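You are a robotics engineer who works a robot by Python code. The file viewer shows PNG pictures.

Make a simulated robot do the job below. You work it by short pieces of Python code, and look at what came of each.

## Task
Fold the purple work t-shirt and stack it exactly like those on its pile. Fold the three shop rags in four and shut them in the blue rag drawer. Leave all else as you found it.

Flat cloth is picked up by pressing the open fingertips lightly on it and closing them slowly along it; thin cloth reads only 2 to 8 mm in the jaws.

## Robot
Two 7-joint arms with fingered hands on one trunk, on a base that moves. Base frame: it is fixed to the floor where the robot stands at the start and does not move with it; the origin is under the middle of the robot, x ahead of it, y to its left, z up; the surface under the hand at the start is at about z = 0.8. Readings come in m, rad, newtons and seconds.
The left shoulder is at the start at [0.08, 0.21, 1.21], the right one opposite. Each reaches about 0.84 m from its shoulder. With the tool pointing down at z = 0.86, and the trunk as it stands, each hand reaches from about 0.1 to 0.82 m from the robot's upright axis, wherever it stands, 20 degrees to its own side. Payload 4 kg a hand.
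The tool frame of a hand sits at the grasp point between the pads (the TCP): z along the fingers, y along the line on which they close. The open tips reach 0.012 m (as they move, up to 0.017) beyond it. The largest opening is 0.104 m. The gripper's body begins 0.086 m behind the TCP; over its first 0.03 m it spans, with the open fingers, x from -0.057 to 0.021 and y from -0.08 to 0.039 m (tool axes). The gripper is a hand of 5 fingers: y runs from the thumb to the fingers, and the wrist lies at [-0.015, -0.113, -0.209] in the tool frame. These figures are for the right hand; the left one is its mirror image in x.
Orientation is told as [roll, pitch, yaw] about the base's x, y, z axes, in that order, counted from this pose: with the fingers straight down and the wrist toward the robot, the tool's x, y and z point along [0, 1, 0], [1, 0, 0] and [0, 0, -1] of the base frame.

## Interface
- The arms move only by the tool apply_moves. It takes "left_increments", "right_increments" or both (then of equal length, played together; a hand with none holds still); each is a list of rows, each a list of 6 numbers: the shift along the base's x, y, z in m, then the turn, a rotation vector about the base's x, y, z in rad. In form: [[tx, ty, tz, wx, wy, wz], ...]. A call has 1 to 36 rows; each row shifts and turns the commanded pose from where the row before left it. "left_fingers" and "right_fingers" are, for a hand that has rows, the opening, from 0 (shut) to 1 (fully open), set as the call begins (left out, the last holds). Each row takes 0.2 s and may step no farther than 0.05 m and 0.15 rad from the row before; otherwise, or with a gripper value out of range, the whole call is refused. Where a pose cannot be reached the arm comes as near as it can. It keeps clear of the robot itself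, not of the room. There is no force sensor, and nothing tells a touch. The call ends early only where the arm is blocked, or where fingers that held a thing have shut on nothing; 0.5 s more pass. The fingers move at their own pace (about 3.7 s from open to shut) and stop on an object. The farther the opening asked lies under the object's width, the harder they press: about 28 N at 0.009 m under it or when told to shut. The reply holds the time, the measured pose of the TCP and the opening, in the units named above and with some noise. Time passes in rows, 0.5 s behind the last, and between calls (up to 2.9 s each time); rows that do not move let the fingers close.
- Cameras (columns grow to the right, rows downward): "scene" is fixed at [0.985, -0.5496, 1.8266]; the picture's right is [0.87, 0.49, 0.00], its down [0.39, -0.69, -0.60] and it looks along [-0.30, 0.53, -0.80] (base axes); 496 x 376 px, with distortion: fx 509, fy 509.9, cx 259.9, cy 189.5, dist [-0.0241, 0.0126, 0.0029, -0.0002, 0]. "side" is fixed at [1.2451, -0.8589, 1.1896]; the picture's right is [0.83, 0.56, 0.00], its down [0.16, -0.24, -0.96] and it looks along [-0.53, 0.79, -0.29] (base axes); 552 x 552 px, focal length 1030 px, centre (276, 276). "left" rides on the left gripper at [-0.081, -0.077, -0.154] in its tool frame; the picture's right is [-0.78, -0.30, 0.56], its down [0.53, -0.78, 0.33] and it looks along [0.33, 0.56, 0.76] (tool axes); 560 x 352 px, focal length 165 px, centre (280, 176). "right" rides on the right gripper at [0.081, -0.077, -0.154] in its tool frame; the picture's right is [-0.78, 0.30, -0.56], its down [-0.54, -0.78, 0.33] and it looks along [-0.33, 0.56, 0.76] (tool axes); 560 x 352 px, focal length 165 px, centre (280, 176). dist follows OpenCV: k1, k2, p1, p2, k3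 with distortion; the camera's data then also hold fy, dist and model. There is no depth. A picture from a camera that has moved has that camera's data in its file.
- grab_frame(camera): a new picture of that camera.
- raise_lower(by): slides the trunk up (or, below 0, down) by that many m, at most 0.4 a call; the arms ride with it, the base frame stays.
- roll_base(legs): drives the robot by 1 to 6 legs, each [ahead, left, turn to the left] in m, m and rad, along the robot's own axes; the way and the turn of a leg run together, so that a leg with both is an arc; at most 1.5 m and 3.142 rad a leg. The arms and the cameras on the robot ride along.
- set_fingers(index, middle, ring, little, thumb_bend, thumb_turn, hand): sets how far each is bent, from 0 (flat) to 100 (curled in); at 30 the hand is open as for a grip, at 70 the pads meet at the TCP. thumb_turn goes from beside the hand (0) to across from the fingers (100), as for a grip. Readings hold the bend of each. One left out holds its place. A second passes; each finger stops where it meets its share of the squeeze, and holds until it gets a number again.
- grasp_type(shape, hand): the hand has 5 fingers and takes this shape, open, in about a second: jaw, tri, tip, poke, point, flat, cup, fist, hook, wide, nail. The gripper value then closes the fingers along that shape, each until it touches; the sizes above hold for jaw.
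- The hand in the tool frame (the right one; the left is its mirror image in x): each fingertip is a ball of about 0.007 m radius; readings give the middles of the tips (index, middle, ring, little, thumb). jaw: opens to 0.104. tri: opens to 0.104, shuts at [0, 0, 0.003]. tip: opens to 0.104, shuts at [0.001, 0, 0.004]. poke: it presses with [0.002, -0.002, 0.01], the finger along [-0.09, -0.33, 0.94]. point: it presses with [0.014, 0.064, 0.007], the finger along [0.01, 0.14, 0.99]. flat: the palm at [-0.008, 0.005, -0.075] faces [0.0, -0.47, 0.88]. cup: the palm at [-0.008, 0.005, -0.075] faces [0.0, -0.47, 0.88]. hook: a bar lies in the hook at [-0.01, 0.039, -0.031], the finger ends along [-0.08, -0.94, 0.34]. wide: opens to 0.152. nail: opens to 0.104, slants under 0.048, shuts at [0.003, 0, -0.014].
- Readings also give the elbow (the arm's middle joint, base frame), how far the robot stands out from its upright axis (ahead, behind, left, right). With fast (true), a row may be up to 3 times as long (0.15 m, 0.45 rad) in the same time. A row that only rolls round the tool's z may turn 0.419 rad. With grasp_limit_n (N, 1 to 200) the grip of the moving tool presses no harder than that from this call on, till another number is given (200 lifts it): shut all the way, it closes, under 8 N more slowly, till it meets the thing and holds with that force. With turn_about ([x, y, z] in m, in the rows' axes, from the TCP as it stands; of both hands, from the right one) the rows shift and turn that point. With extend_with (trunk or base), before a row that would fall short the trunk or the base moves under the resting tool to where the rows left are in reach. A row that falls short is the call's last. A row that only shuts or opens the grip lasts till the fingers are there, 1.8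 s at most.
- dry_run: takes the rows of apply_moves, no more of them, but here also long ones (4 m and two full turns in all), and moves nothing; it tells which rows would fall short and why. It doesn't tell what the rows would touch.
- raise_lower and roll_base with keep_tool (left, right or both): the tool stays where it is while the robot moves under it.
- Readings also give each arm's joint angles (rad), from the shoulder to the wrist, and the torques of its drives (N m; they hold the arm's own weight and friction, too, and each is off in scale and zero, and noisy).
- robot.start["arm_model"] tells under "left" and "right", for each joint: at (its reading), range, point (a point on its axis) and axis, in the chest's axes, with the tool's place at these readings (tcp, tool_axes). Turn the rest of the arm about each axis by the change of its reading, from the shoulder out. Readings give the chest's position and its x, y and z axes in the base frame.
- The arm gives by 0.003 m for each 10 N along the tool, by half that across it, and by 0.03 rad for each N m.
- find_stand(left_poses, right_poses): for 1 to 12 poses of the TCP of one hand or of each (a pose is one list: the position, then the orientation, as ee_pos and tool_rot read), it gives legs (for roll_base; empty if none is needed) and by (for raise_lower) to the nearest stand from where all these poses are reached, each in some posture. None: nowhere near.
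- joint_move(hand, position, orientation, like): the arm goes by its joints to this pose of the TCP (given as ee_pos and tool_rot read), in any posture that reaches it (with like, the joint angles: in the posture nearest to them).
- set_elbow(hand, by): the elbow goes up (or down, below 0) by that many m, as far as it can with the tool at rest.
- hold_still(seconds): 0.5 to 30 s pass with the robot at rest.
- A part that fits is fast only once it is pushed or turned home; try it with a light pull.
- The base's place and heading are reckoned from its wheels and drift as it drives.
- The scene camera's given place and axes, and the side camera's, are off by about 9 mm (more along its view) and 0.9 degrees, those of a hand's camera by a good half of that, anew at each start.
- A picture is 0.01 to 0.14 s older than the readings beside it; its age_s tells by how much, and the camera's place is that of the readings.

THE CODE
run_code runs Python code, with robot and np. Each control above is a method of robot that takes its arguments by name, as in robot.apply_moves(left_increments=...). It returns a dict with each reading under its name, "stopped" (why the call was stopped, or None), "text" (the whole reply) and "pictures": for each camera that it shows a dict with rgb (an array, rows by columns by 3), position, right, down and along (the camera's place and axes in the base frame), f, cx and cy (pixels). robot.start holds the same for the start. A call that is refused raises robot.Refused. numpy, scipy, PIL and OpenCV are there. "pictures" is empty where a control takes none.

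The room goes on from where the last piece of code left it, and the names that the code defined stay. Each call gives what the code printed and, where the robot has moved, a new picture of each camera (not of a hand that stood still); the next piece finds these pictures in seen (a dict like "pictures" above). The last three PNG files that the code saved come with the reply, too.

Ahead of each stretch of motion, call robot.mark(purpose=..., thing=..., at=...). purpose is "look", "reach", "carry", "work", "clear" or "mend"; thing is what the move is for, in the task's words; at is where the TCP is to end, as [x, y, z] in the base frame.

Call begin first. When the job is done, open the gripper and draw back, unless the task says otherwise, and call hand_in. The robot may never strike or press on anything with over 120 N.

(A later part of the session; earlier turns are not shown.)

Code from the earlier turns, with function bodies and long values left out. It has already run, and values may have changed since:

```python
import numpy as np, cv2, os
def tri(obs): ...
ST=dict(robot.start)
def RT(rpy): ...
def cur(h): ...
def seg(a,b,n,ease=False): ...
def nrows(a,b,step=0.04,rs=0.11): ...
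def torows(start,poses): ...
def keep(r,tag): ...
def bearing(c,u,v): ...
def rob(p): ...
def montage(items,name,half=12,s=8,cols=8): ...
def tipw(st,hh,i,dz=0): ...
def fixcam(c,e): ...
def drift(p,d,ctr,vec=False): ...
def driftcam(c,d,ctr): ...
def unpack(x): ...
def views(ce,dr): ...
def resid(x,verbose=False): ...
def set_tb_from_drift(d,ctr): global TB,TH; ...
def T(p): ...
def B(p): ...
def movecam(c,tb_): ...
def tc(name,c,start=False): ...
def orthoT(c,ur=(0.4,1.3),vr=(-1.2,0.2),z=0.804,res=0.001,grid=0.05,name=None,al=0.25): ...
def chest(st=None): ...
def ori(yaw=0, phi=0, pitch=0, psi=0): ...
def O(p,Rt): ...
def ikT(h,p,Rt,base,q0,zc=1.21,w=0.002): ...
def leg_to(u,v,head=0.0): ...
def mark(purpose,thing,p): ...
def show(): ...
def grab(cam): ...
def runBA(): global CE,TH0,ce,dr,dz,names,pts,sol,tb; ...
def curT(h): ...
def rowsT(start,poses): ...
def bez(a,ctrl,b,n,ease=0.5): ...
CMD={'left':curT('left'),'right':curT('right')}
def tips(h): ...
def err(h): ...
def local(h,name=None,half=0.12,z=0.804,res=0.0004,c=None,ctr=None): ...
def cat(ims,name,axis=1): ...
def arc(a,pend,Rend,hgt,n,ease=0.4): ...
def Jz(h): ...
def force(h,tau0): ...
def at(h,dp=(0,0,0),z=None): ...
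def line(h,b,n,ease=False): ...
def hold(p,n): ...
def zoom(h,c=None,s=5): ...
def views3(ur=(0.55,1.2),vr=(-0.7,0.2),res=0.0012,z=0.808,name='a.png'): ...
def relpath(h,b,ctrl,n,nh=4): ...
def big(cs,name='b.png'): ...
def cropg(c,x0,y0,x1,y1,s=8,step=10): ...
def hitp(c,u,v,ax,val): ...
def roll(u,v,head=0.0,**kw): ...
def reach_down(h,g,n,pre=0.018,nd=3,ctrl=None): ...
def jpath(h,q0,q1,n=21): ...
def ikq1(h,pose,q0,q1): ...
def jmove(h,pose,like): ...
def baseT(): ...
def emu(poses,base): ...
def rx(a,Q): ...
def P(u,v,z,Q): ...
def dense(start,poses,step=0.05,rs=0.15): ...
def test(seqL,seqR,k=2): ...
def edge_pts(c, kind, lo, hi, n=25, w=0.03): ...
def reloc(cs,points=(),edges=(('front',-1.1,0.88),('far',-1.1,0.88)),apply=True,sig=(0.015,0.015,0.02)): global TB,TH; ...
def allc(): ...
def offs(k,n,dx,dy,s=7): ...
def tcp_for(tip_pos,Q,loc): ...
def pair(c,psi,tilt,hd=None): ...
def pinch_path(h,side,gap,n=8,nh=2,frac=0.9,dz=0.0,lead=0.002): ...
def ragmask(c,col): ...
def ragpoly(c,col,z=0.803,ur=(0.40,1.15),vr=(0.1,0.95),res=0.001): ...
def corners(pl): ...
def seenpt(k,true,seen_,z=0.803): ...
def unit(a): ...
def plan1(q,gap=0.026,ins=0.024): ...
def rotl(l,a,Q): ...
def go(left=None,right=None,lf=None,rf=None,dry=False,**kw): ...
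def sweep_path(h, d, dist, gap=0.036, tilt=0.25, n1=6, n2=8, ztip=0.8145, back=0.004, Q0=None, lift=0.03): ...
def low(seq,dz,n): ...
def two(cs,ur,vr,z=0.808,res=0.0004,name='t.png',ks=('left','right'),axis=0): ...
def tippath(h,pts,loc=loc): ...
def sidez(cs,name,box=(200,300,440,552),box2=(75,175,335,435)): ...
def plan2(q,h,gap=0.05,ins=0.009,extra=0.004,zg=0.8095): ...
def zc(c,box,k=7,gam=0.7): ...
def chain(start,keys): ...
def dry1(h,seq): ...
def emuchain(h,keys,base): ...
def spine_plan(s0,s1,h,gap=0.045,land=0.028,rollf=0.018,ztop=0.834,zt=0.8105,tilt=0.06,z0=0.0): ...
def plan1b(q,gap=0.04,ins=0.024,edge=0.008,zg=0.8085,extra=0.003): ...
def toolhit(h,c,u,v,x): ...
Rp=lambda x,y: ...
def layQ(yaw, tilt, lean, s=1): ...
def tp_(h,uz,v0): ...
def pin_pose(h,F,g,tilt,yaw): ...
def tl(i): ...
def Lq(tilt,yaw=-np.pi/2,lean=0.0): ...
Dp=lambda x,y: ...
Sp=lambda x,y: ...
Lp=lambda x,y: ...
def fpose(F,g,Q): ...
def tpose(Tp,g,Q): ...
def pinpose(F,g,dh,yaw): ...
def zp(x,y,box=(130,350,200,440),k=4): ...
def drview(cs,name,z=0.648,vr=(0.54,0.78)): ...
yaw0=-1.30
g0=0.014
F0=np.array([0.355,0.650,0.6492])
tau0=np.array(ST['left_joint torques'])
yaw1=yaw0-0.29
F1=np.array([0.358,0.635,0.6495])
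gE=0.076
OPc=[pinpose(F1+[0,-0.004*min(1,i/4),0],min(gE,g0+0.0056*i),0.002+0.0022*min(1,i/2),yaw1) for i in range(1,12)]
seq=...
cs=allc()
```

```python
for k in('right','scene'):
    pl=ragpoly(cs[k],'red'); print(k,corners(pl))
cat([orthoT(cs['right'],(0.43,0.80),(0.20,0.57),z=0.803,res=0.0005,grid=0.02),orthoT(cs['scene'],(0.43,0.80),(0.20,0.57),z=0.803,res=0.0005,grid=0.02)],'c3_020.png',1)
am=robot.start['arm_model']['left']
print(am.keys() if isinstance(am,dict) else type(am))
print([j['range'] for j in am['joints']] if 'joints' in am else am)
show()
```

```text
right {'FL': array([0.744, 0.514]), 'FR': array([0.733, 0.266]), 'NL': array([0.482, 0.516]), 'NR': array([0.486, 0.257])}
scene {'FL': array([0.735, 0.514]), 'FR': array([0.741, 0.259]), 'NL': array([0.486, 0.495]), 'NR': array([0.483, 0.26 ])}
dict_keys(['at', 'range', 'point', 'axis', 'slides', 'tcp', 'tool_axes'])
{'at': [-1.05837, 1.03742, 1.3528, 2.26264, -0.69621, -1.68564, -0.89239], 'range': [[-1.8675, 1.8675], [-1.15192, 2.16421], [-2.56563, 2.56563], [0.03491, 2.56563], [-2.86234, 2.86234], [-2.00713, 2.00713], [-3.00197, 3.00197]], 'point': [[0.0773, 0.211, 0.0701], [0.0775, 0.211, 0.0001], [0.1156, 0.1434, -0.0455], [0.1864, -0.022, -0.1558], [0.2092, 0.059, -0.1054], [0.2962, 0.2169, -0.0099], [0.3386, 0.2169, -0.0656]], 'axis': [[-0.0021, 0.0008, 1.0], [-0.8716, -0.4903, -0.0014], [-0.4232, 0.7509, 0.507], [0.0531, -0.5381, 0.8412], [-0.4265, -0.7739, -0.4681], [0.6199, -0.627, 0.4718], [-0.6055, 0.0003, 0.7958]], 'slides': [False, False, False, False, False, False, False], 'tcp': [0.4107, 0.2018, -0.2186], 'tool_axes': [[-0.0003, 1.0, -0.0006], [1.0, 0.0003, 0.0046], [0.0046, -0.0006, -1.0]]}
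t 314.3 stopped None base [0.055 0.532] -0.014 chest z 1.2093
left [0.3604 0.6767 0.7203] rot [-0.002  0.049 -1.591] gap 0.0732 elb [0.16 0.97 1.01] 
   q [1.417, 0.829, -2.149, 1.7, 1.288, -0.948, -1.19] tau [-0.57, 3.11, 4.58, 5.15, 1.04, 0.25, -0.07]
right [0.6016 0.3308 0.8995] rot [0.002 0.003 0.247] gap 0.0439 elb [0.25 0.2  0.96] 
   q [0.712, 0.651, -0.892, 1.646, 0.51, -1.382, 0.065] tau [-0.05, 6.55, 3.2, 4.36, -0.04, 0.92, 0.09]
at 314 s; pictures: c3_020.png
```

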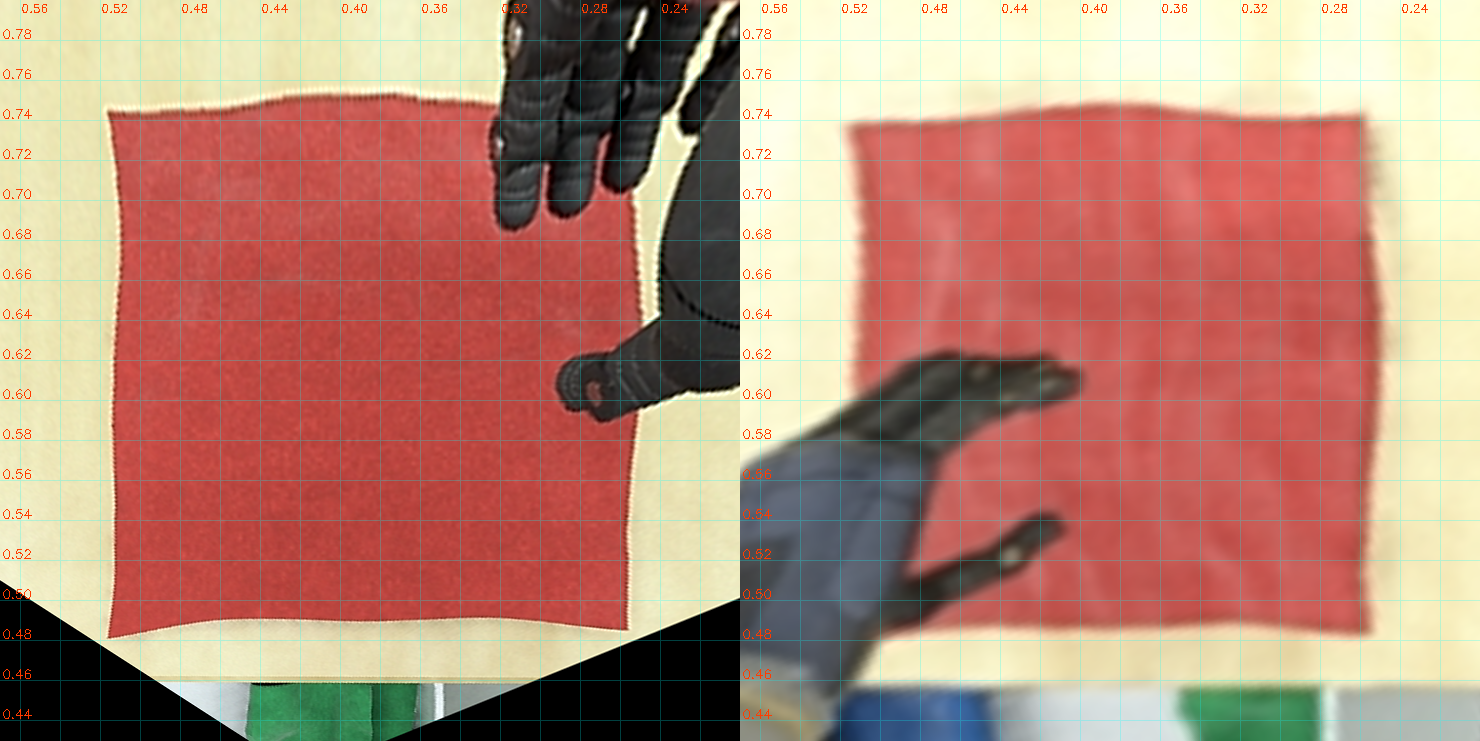

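```python
gap=0.044
def midpinch(h,u,v,yaw,zg): return P(u,v,zg,Lq(-0.012,yaw))
GR={'left':midpinch('left',0.614,0.483,-0.22,0.8083),'right':midpinch('right',0.616,0.280,0.22,0.8083)}
def up(p,dz): return (p[0]+[0,0,dz],p[1])
sL=bez(CMD['left'],[[0.36,0.677,0.87],[0.40,0.66,0.93],[0.60,0.50,0.90]],up(GR['left'],0.03),18)
print(dry1('left',sL))
sR=seg(CMD['right'],up(GR['right'],0.03),18,True)
print(dry1('right',sR))
LIFT={h:P(GR[h][0][0]-0.06,GR[h][0][1],0.955,GR[h][1]) for h in GR}
END={h:P(0.70,GR[h][0][1],0.815,rotl(np.array([0,1.]),0.25,GR[h][1])) for h in GR}
print(dry1('left',sL+[GR['left'],LIFT['left'],END['left']]))
print(dry1('right',sR+[GR['right'],LIFT['right'],END['right']]))
base=baseT()
for h in('left','right'):
    q=np.array(ST[h+'_joints'] if h+'_joints' in ST else ST[h+'_joint angles'])
    for p in (sL if h=='left' else sR)[::3]+[GR[h],LIFT[h],END[h]]:
        q,e,el,wr=ikT(h,p[0],p[1],base,q); print(h,p[0].round(3),q.round(2),np.round(e,4),el.round(2))
```

```text
every row is in reach
every row is in reach
every row is in reach
every row is in reach
left [0.359 0.676 0.735] [ 1.46  0.85 -2.16  1.76  1.27 -0.95 -1.13] 0.0 [0.15 0.97 1.02]
left [0.366 0.672 0.798] [ 1.54  0.88 -2.09  1.97  1.17 -1.01 -0.81] 0.0 [0.13 0.98 1.03]
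left [0.405 0.647 0.867] [ 1.37  0.82 -1.83  2.1   1.   -1.17 -0.35] 0.0 [0.17 0.96 1.01]
left [0.476 0.595 0.893] [ 0.92  0.81 -1.54  1.98  0.76 -1.24  0.14] 0.0 [0.26 0.92 1.  ]
left [0.546 0.541 0.886] [ 0.53  0.86 -1.38  1.72  0.55 -1.25  0.52] 0.0 [0.32 0.87 1.01]
left [0.598 0.498 0.862] [ 0.25  0.9  -1.3   1.43  0.41 -1.21  0.79] 0.0 [0.36 0.81 1.02]
left [0.614 0.483 0.808] [ 0.13  0.86 -1.3   1.23  0.31 -1.11  0.93] 0.0 [0.36 0.79 1.01]
left [0.554 0.483 0.955] [ 0.16  1.02 -1.2   1.65  0.44 -1.58  0.97] 0.0 [0.39 0.79 1.05]
left [0.7   0.483 0.815] [-0.19  1.14 -0.98  0.46  0.75 -1.02  0.43] 0.0001 [0.4  0.7  1.08]
right [0.601 0.328 0.898] [ 0.72  0.63 -0.9   1.65  0.5  -1.37  0.06] 0.0 [0.25 0.2  0.96]
right [0.603 0.321 0.889] [ 0.74  0.62 -0.9   1.63  0.5  -1.35  0.03] 0.0 [0.24 0.2  0.96]
right [0.606 0.312 0.878] [ 0.76  0.6  -0.9   1.6   0.5  -1.31 -0.  ] 0.0 [0.24 0.2  0.96]
right [0.609 0.302 0.865] [ 0.78  0.59 -0.9   1.57  0.51 -1.27 -0.04] 0.0 [0.23 0.2  0.95]
right [0.612 0.292 0.853] [ 0.79  0.58 -0.9   1.53  0.51 -1.23 -0.07] 0.0 [0.23 0.2  0.95]
right [0.615 0.284 0.843] [ 0.81  0.57 -0.9   1.5   0.52 -1.19 -0.1 ] 0.0 [0.23 0.2  0.95]
right [0.616 0.28  0.808] [ 0.82  0.53 -0.91  1.42  0.51 -1.1  -0.15] 0.0 [0.22 0.21 0.94]
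right [0.556 0.28  0.955] [ 0.89  0.66 -0.84  1.86  0.61 -1.58  0.02] 0.0 [0.23 0.18 0.97]
right [0.7   0.28  0.815] [ 0.41  0.97 -0.77  0.74  0.73 -1.16 -0.16] 0.0001 [0.35 0.21 1.03]
at 314 s; pictures: scene, side
```

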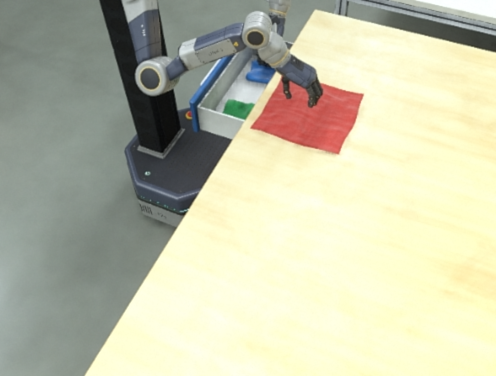

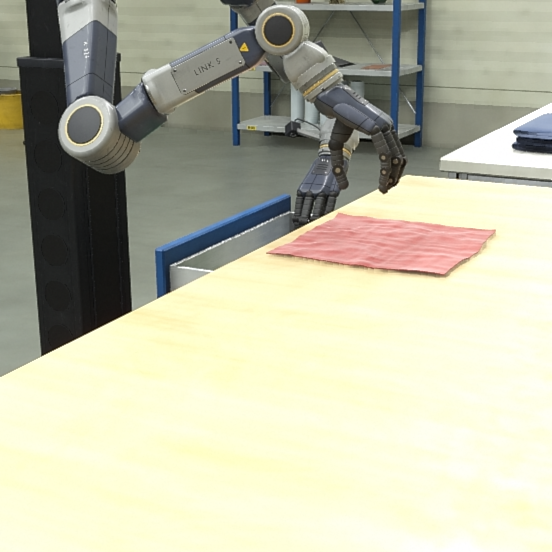

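```python
sL=bez(CMD['left'],[[0.36,0.677,0.87],[0.40,0.66,0.93],[0.60,0.50,0.90]],up(GR['left'],0.022),17)
sR=seg(CMD['right'],up(GR['right'],0.022),17,True)
for s,h in((sL,'left'),(sR,'right')): s+=[up(GR[h],0.011),up(GR[h],0.004),GR[h]]
mark('reach','red shop rag',GR['right'][0])
r=go(sL,sR,lf=gap/0.104,rf=gap/0.104)
show()
for h in GR: print(h,tips(h).round(4).tolist(),err(h))
cs=allc()
two(cs,(0.46,0.78),(0.22,0.55),z=0.803,res=0.0005,name='c3_021.png',axis=1)
```

```text
t 318.8 stopped None base [0.055 0.532] -0.014 chest z 1.209
left [0.6156 0.4833 0.8123] rot [ 0.    -0.014 -0.223] gap 0.0437 elb [0.35 0.78 1.  ] 
   q [0.11, 0.836, -1.223, 1.223, 0.281, -1.122, 0.878] tau [-0.34, 5.29, 2.74, 2.2, 0.05, 0.03, -0.21]
right [0.6172 0.2796 0.8121] rot [-0.003 -0.009  0.221] gap 0.0445 elb [0.22 0.2  0.95] 
   q [0.812, 0.552, -0.915, 1.419, 0.517, -1.108, -0.136] tau [-0.43, 4.64, 1.42, 2.31, -0.03, 0.27, 0.06]
left [[0.6424, 0.4707, 0.8088], [0.6461, 0.4879, 0.8085], [0.6509, 0.5041, 0.8123], [0.6562, 0.519, 0.8247], [0.587, 0.4907, 0.8091]] (array([1.6, 0.3, 4. ]), array([-0.   , -0.002, -0.003]))
right [[0.6445, 0.2919, 0.8087], [0.6475, 0.2749, 0.8085], [0.6528, 0.26, 0.8121], [0.6576, 0.2451, 0.8239], [0.588, 0.2726, 0.8094]] (array([ 1.2, -0.4,  3.8]), array([-0.004,  0.002,  0.001]))
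at 319 s; pictures: scene, right, left, side, c3_021.png
```

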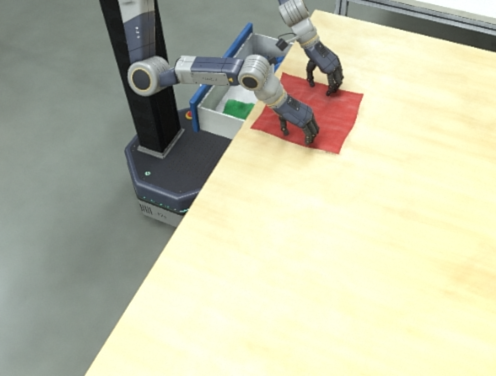

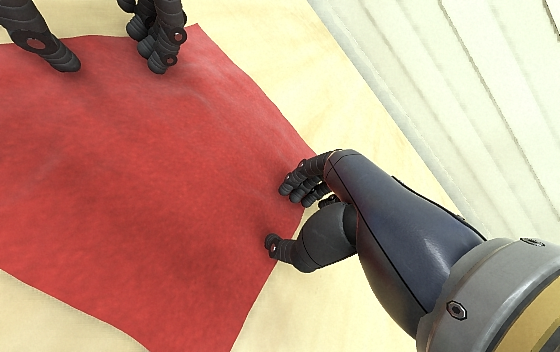

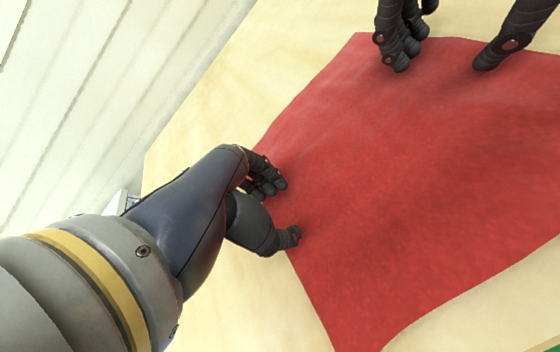

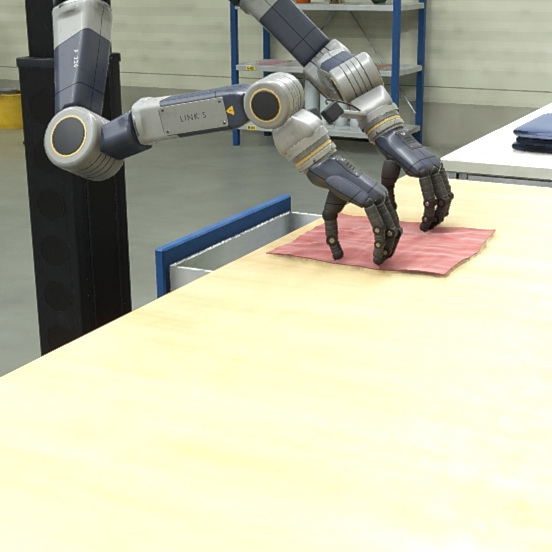

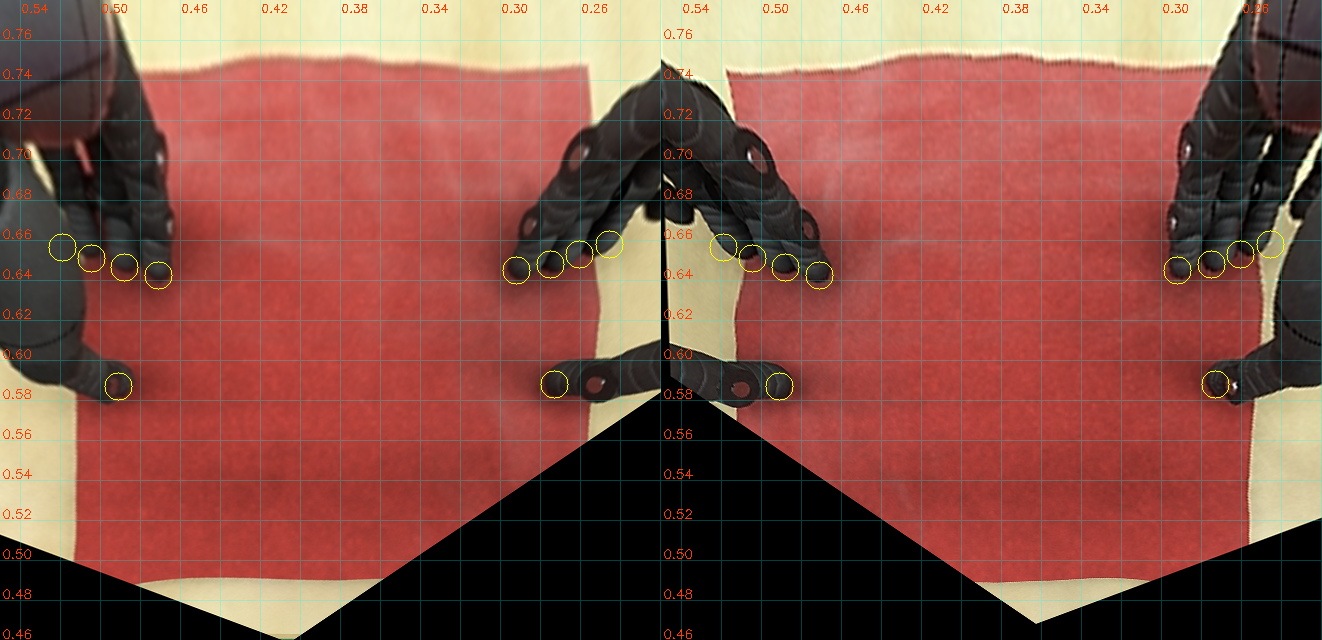

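```python
pp_={}
for h,s in(('left',-1),('right',1)):
    pth=pinch_path(h,-1,gap,n=8,nh=2,frac=0.8)
    pp_[h]=[(p[0]+[0,s*0.005*min(1,(i+1)/8),0],p[1]) for i,p in enumerate(pth)]
mark('work','red shop rag',pp_['right'][-1][0])
r=go(pp_['left'],pp_['right'],lf=0,rf=0)
show()
cs=allc()
big(cs,'c3_022.png'); sidez(cs,'c3_023.png',box=(170,310,250,530),box2=(45,175,235,385))
```

```text
t 321.3 stopped None base [0.055 0.532] -0.014 chest z 1.2086
left [0.5992 0.4814 0.8127] rot [-0.002 -0.017 -0.224] gap 0.0 elb [0.35 0.79 1.  ] 
   q [0.134, 0.813, -1.257, 1.29, 0.255, -1.152, 0.913] tau [0.85, 4.88, 2.3, 1.91, -0.2, -0.49, -0.26]
right [0.6002 0.2815 0.8128] rot [-0.003 -0.014  0.222] gap 0.0 elb [0.2  0.21 0.94] 
   q [0.86, 0.49, -0.925, 1.494, 0.49, -1.133, -0.157] tau [0.47, 3.98, 1.28, 1.85, -0.37, -0.17, 0.02]
at 321 s; pictures: scene, right, left, side, c3_022.png, c3_023.png
```

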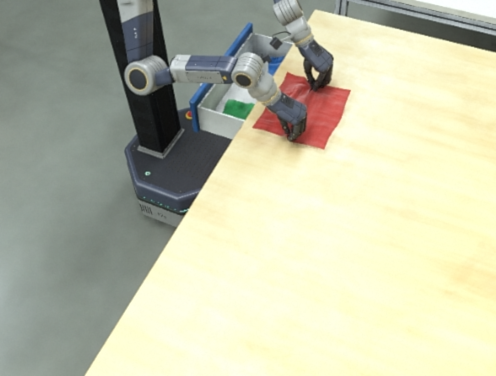

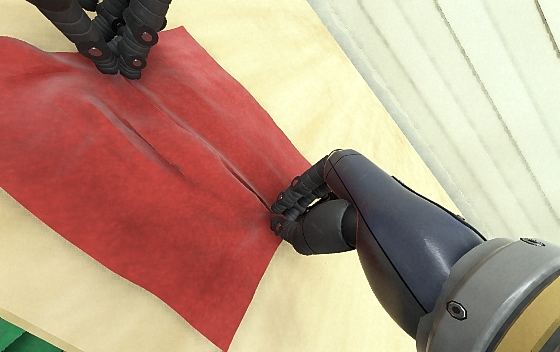

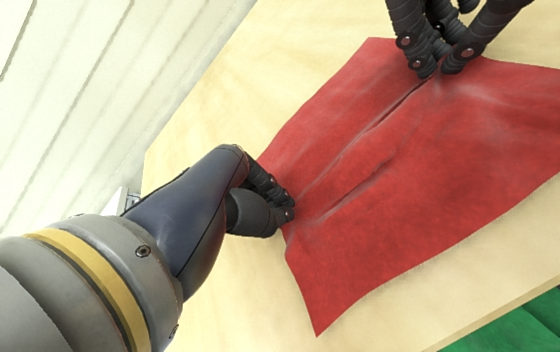

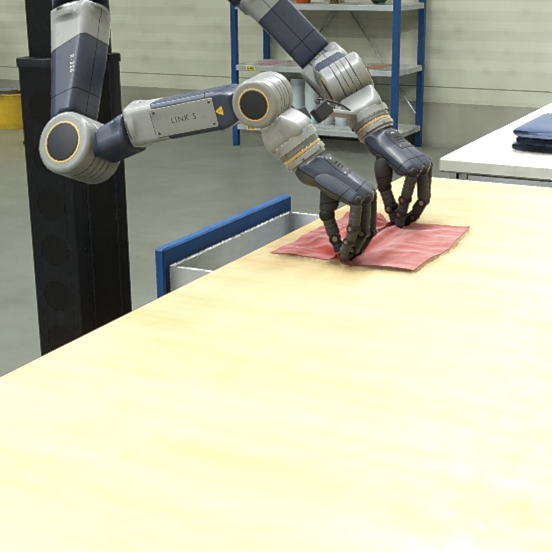

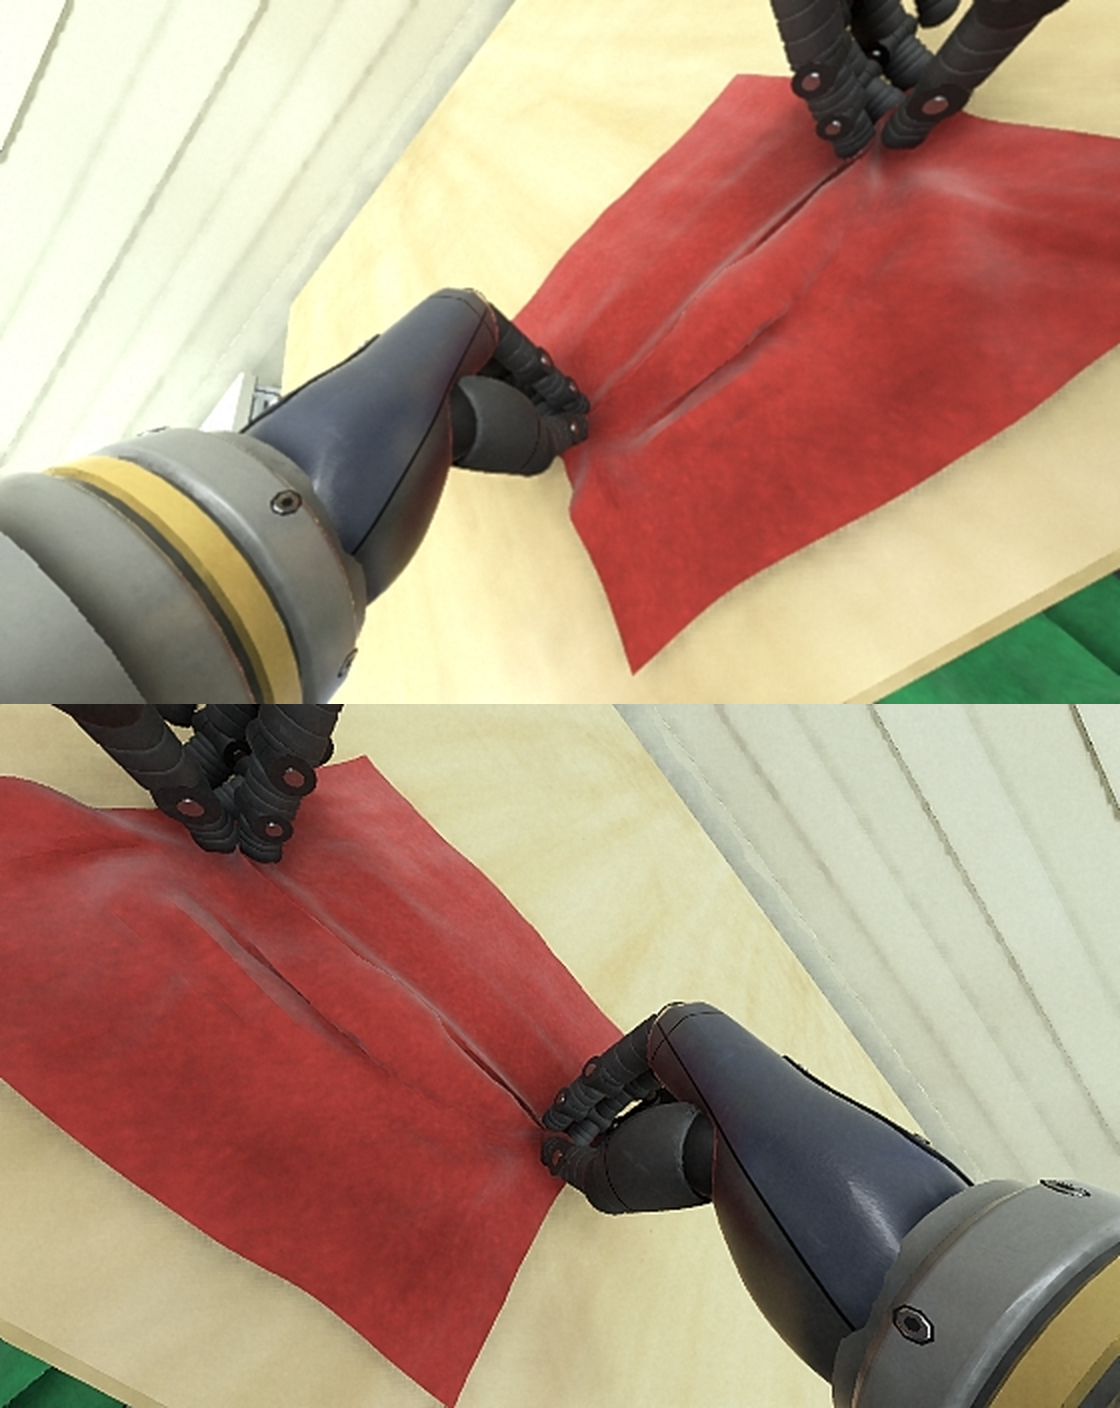

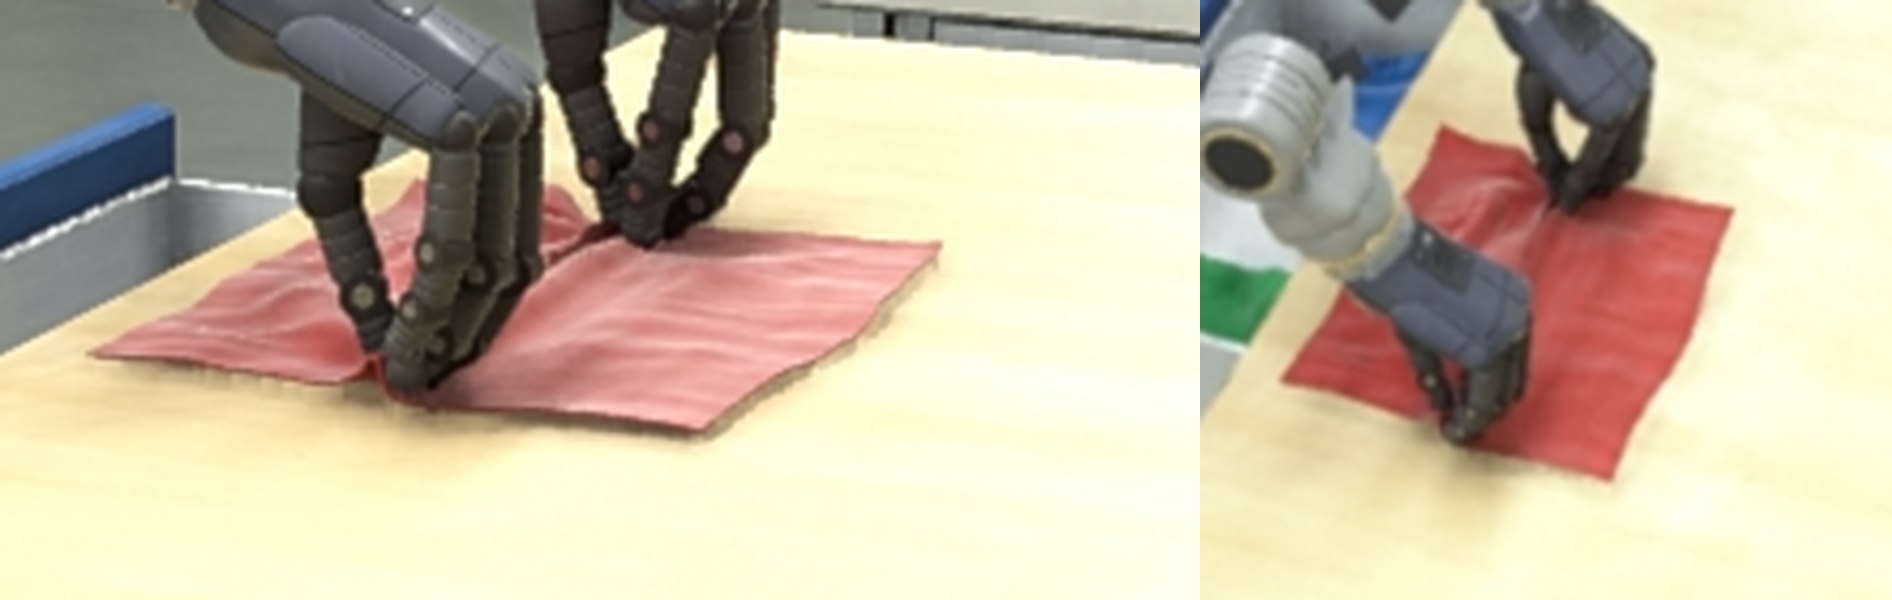

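```python
print(corners(ragpoly(cs['scene'],'red')))
two(cs,(0.46,0.78),(0.22,0.55),z=0.803,res=0.0005,name='c3_024.png',axis=1)
sq={}
for h,s in(('left',-1),('right',1)):
    p,Q=CMD[h]; e=(np.array([0.545,p[1]-s*0.002,0.952]),Q)
    sq[h]=bez(CMD[h],[p+[0,0,0.06],[0.575,p[1],0.93]],e,11,ease=0.7)
mark('work','red shop rag',sq['right'][-1][0])
r=go(sq['left'],sq['right'])
show()
cs=allc()
big(cs,'c3_025.png'); sidez(cs,'c3_026.png',box=(100,300,230,500),box2=(25,175,215,385))
```

```text
{'FL': array([0.694, 0.516]), 'FR': array([0.698, 0.26 ]), 'NL': array([0.493, 0.518]), 'NR': array([0.612, 0.255])}
t 323.9 stopped None base [0.055 0.532] -0.014 chest z 1.2094
left [0.5464 0.4837 0.9517] rot [ 0.002 -0.01  -0.223] gap 0.0 elb [0.37 0.79 1.03] 
   q [0.138, 0.97, -1.154, 1.674, 0.391, -1.609, 0.941] tau [1.49, 7.85, 5.87, 3.34, -1.27, -0.33, -0.24]
right [0.5457 0.2804 0.9519] rot [ 0.    -0.01   0.222] gap 0.0 elb [0.22 0.18 0.96] 
   q [0.906, 0.63, -0.841, 1.895, 0.6, -1.593, 0.0] tau [1.03, 6.56, 4.34, 3.03, -0.61, 0.64, -0.02]
at 324 s; pictures: scene, right, left, side, c3_024.png, c3_025.png, c3_026.png
```

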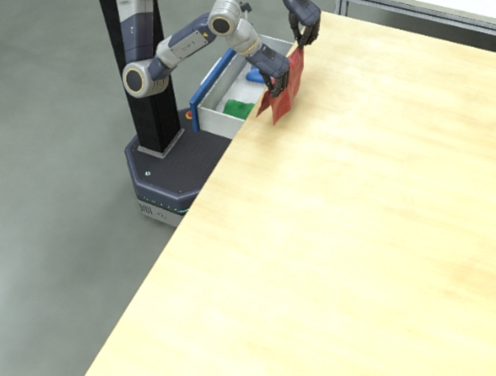

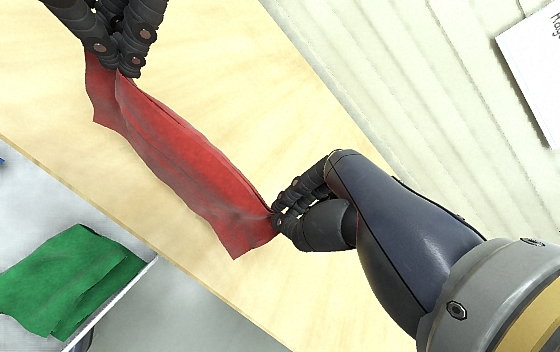

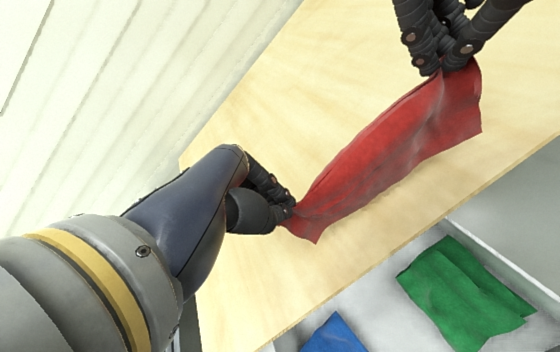

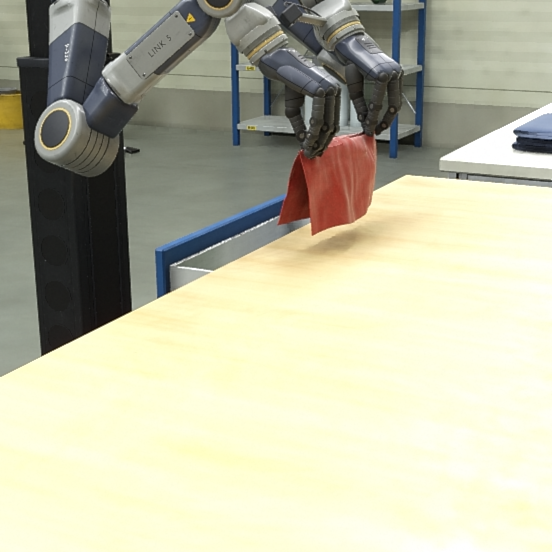

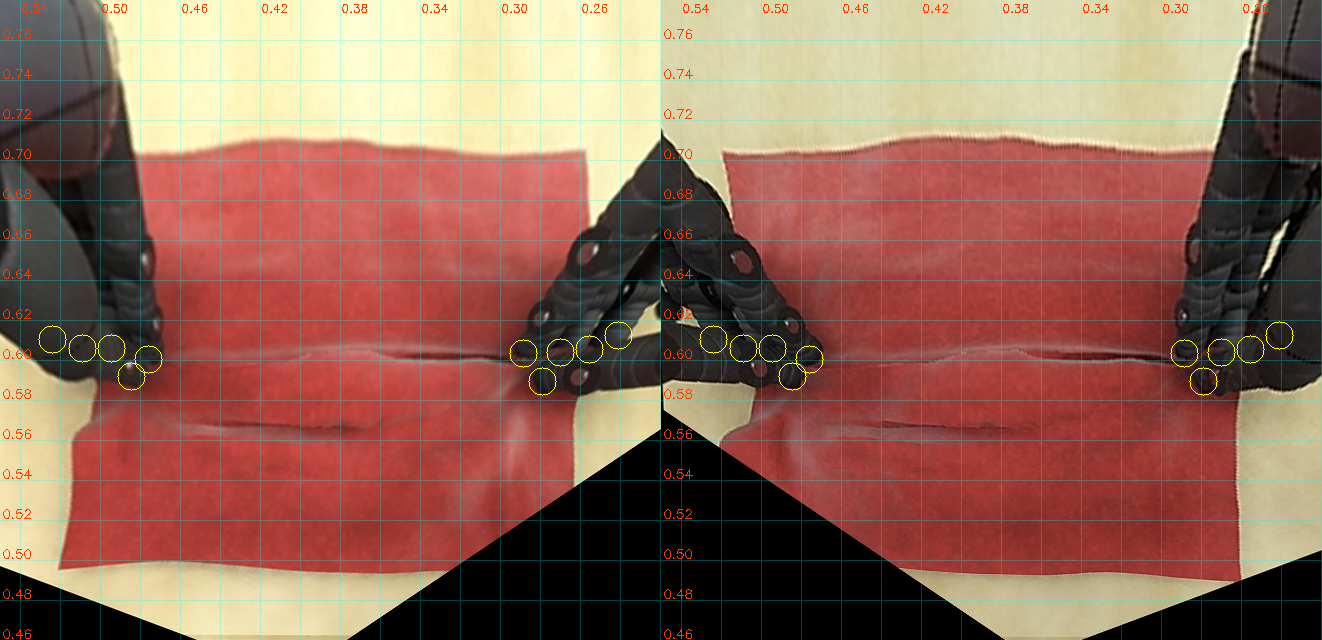

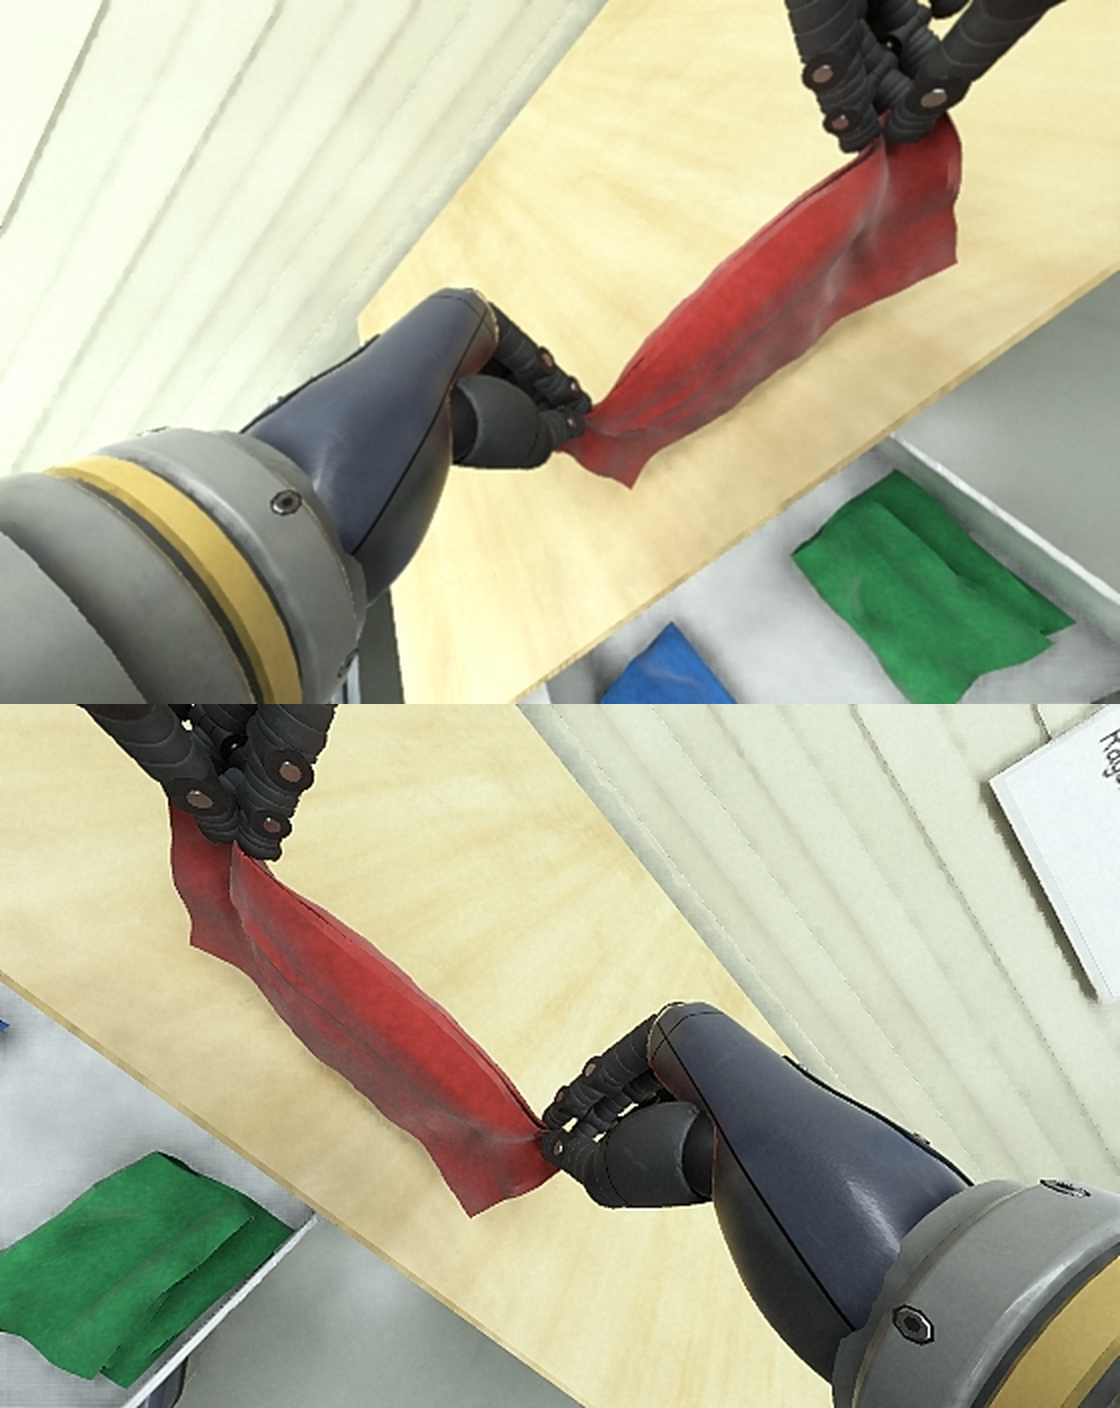

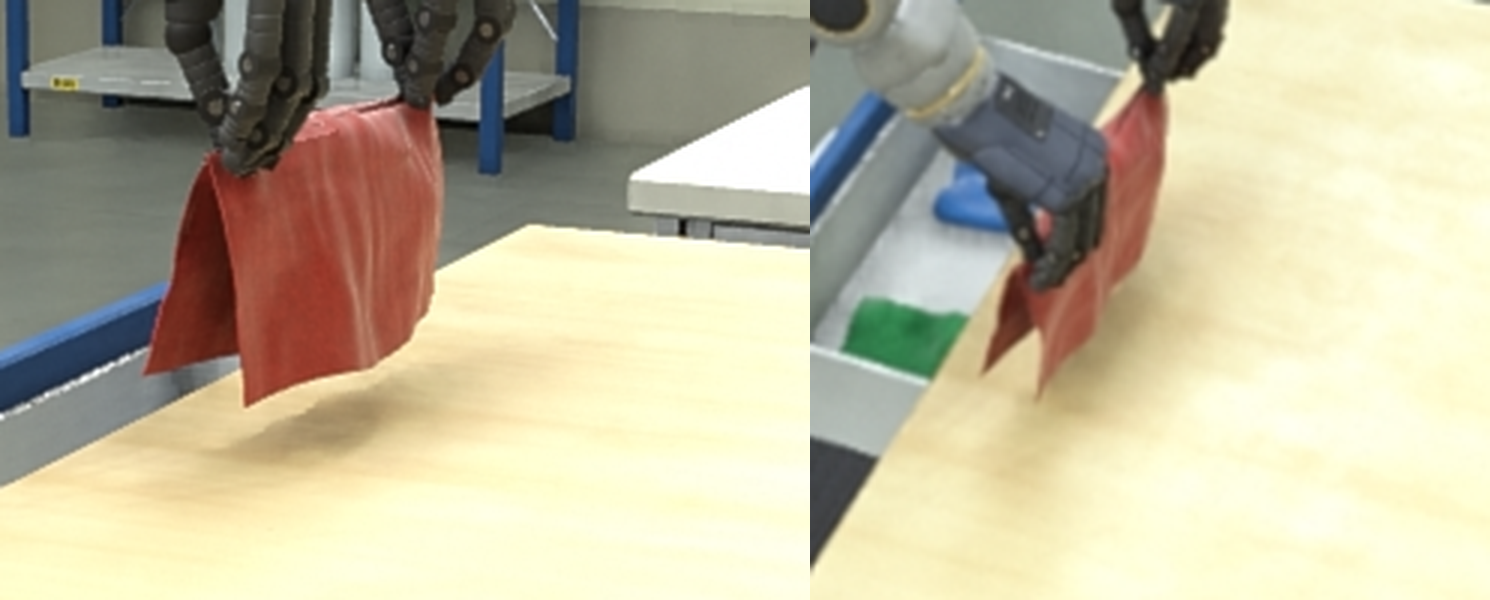

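```python
fs=lambda x,y:(230+x/3.0,100+y/3.0); fc=lambda x,y:(215+(x-810)/4.0,25+y/4.0)
for n,a,b in(('farR',(247,405),(1040,400)),('nearR',(145,375),(982,374))):
    try: print(n,tri([(cs['side'],*fs(*a)),(cs['scene'],*fc(*b))]))
    except Exception as e: print(e)
```

```text
farR (array([0.54900428, 0.26317579, 0.8343188 ]), [array([-1.2,  0.1]), array([ 0.6, -0.1])])
nearR (array([0.50314096, 0.25889085, 0.84497131]), [array([ 1.7, -0.2]), array([-0.9,  0.1])])
at 324 s; pictures: none, as the robot has not moved
```

```python
uz=[(0.547,0.942),(0.553,0.929),(0.565,0.917),(0.581,0.907),(0.599,0.896),(0.617,0.884),(0.634,0.870),(0.649,0.854),(0.661,0.840),(0.671,0.828),(0.677,0.820),(0.680,0.816)]
sq={}
for h in('left','right'):
    p,Q=CMD[h]
    sq[h]=[(np.array([u,p[1],z]),rotl(np.array([0,1.]),0.17*(i+1)/len(uz),Q)) for i,(u,z) in enumerate(uz)]
    print(dry1(h,sq[h]))
mark('work','red shop rag',sq['right'][-1][0])
r=go(sq['left'],sq['right'])
show()
for h in GR: print(h,tips(h).round(4).tolist(),err(h))
cs=allc()
two(cs,(0.50,0.74),(0.22,0.55),z=0.804,res=0.0005,name='c3_027.png',axis=1)
big(cs,'c3_028.png'); sidez(cs,'c3_029.png',box=(170,310,270,540),box2=(45,175,245,395))
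```

```text
every row is in reach
every row is in reach
t 330.1 stopped None base [0.055 0.532] -0.014 chest z 1.2084
left [0.6817 0.4824 0.8172] rot [-0.045  0.154 -0.224] gap 0.0 elb [0.39 0.74 1.05] 
   q [-0.079, 1.044, -1.038, 0.754, 0.614, -1.056, 0.588] tau [2.34, 9.33, 3.1, 3.87, -1.17, 0.1, -0.15]
right [0.6811 0.2797 0.8168] rot [0.044 0.157 0.224] gap 0.0 elb [0.31 0.2  1.  ] 
   q [0.531, 0.866, -0.817, 0.981, 0.688, -1.161, -0.115] tau [1.35, 9.43, 3.61, 4.09, -0.42, 0.6, -0.03]
left [[0.6822, 0.4746, 0.8135], [0.6881, 0.495, 0.8108], [0.6879, 0.5095, 0.8143], [0.6947, 0.5247, 0.8268], [0.6778, 0.4861, 0.815]] (array([ 1.7, -1.4,  1.2]), array([-0.007,  0.002,  0.   ]))
right [[0.6841, 0.2875, 0.8113], [0.6822, 0.2697, 0.8123], [0.6861, 0.2534, 0.8149], [0.6949, 0.2389, 0.826], [0.6722, 0.2791, 0.8147]] (array([1.1, 0.5, 0.8]), array([0.006, 0.005, 0.001]))
at 330 s; pictures: scene, right, left, side, c3_027.png, c3_028.png, c3_029.png
```

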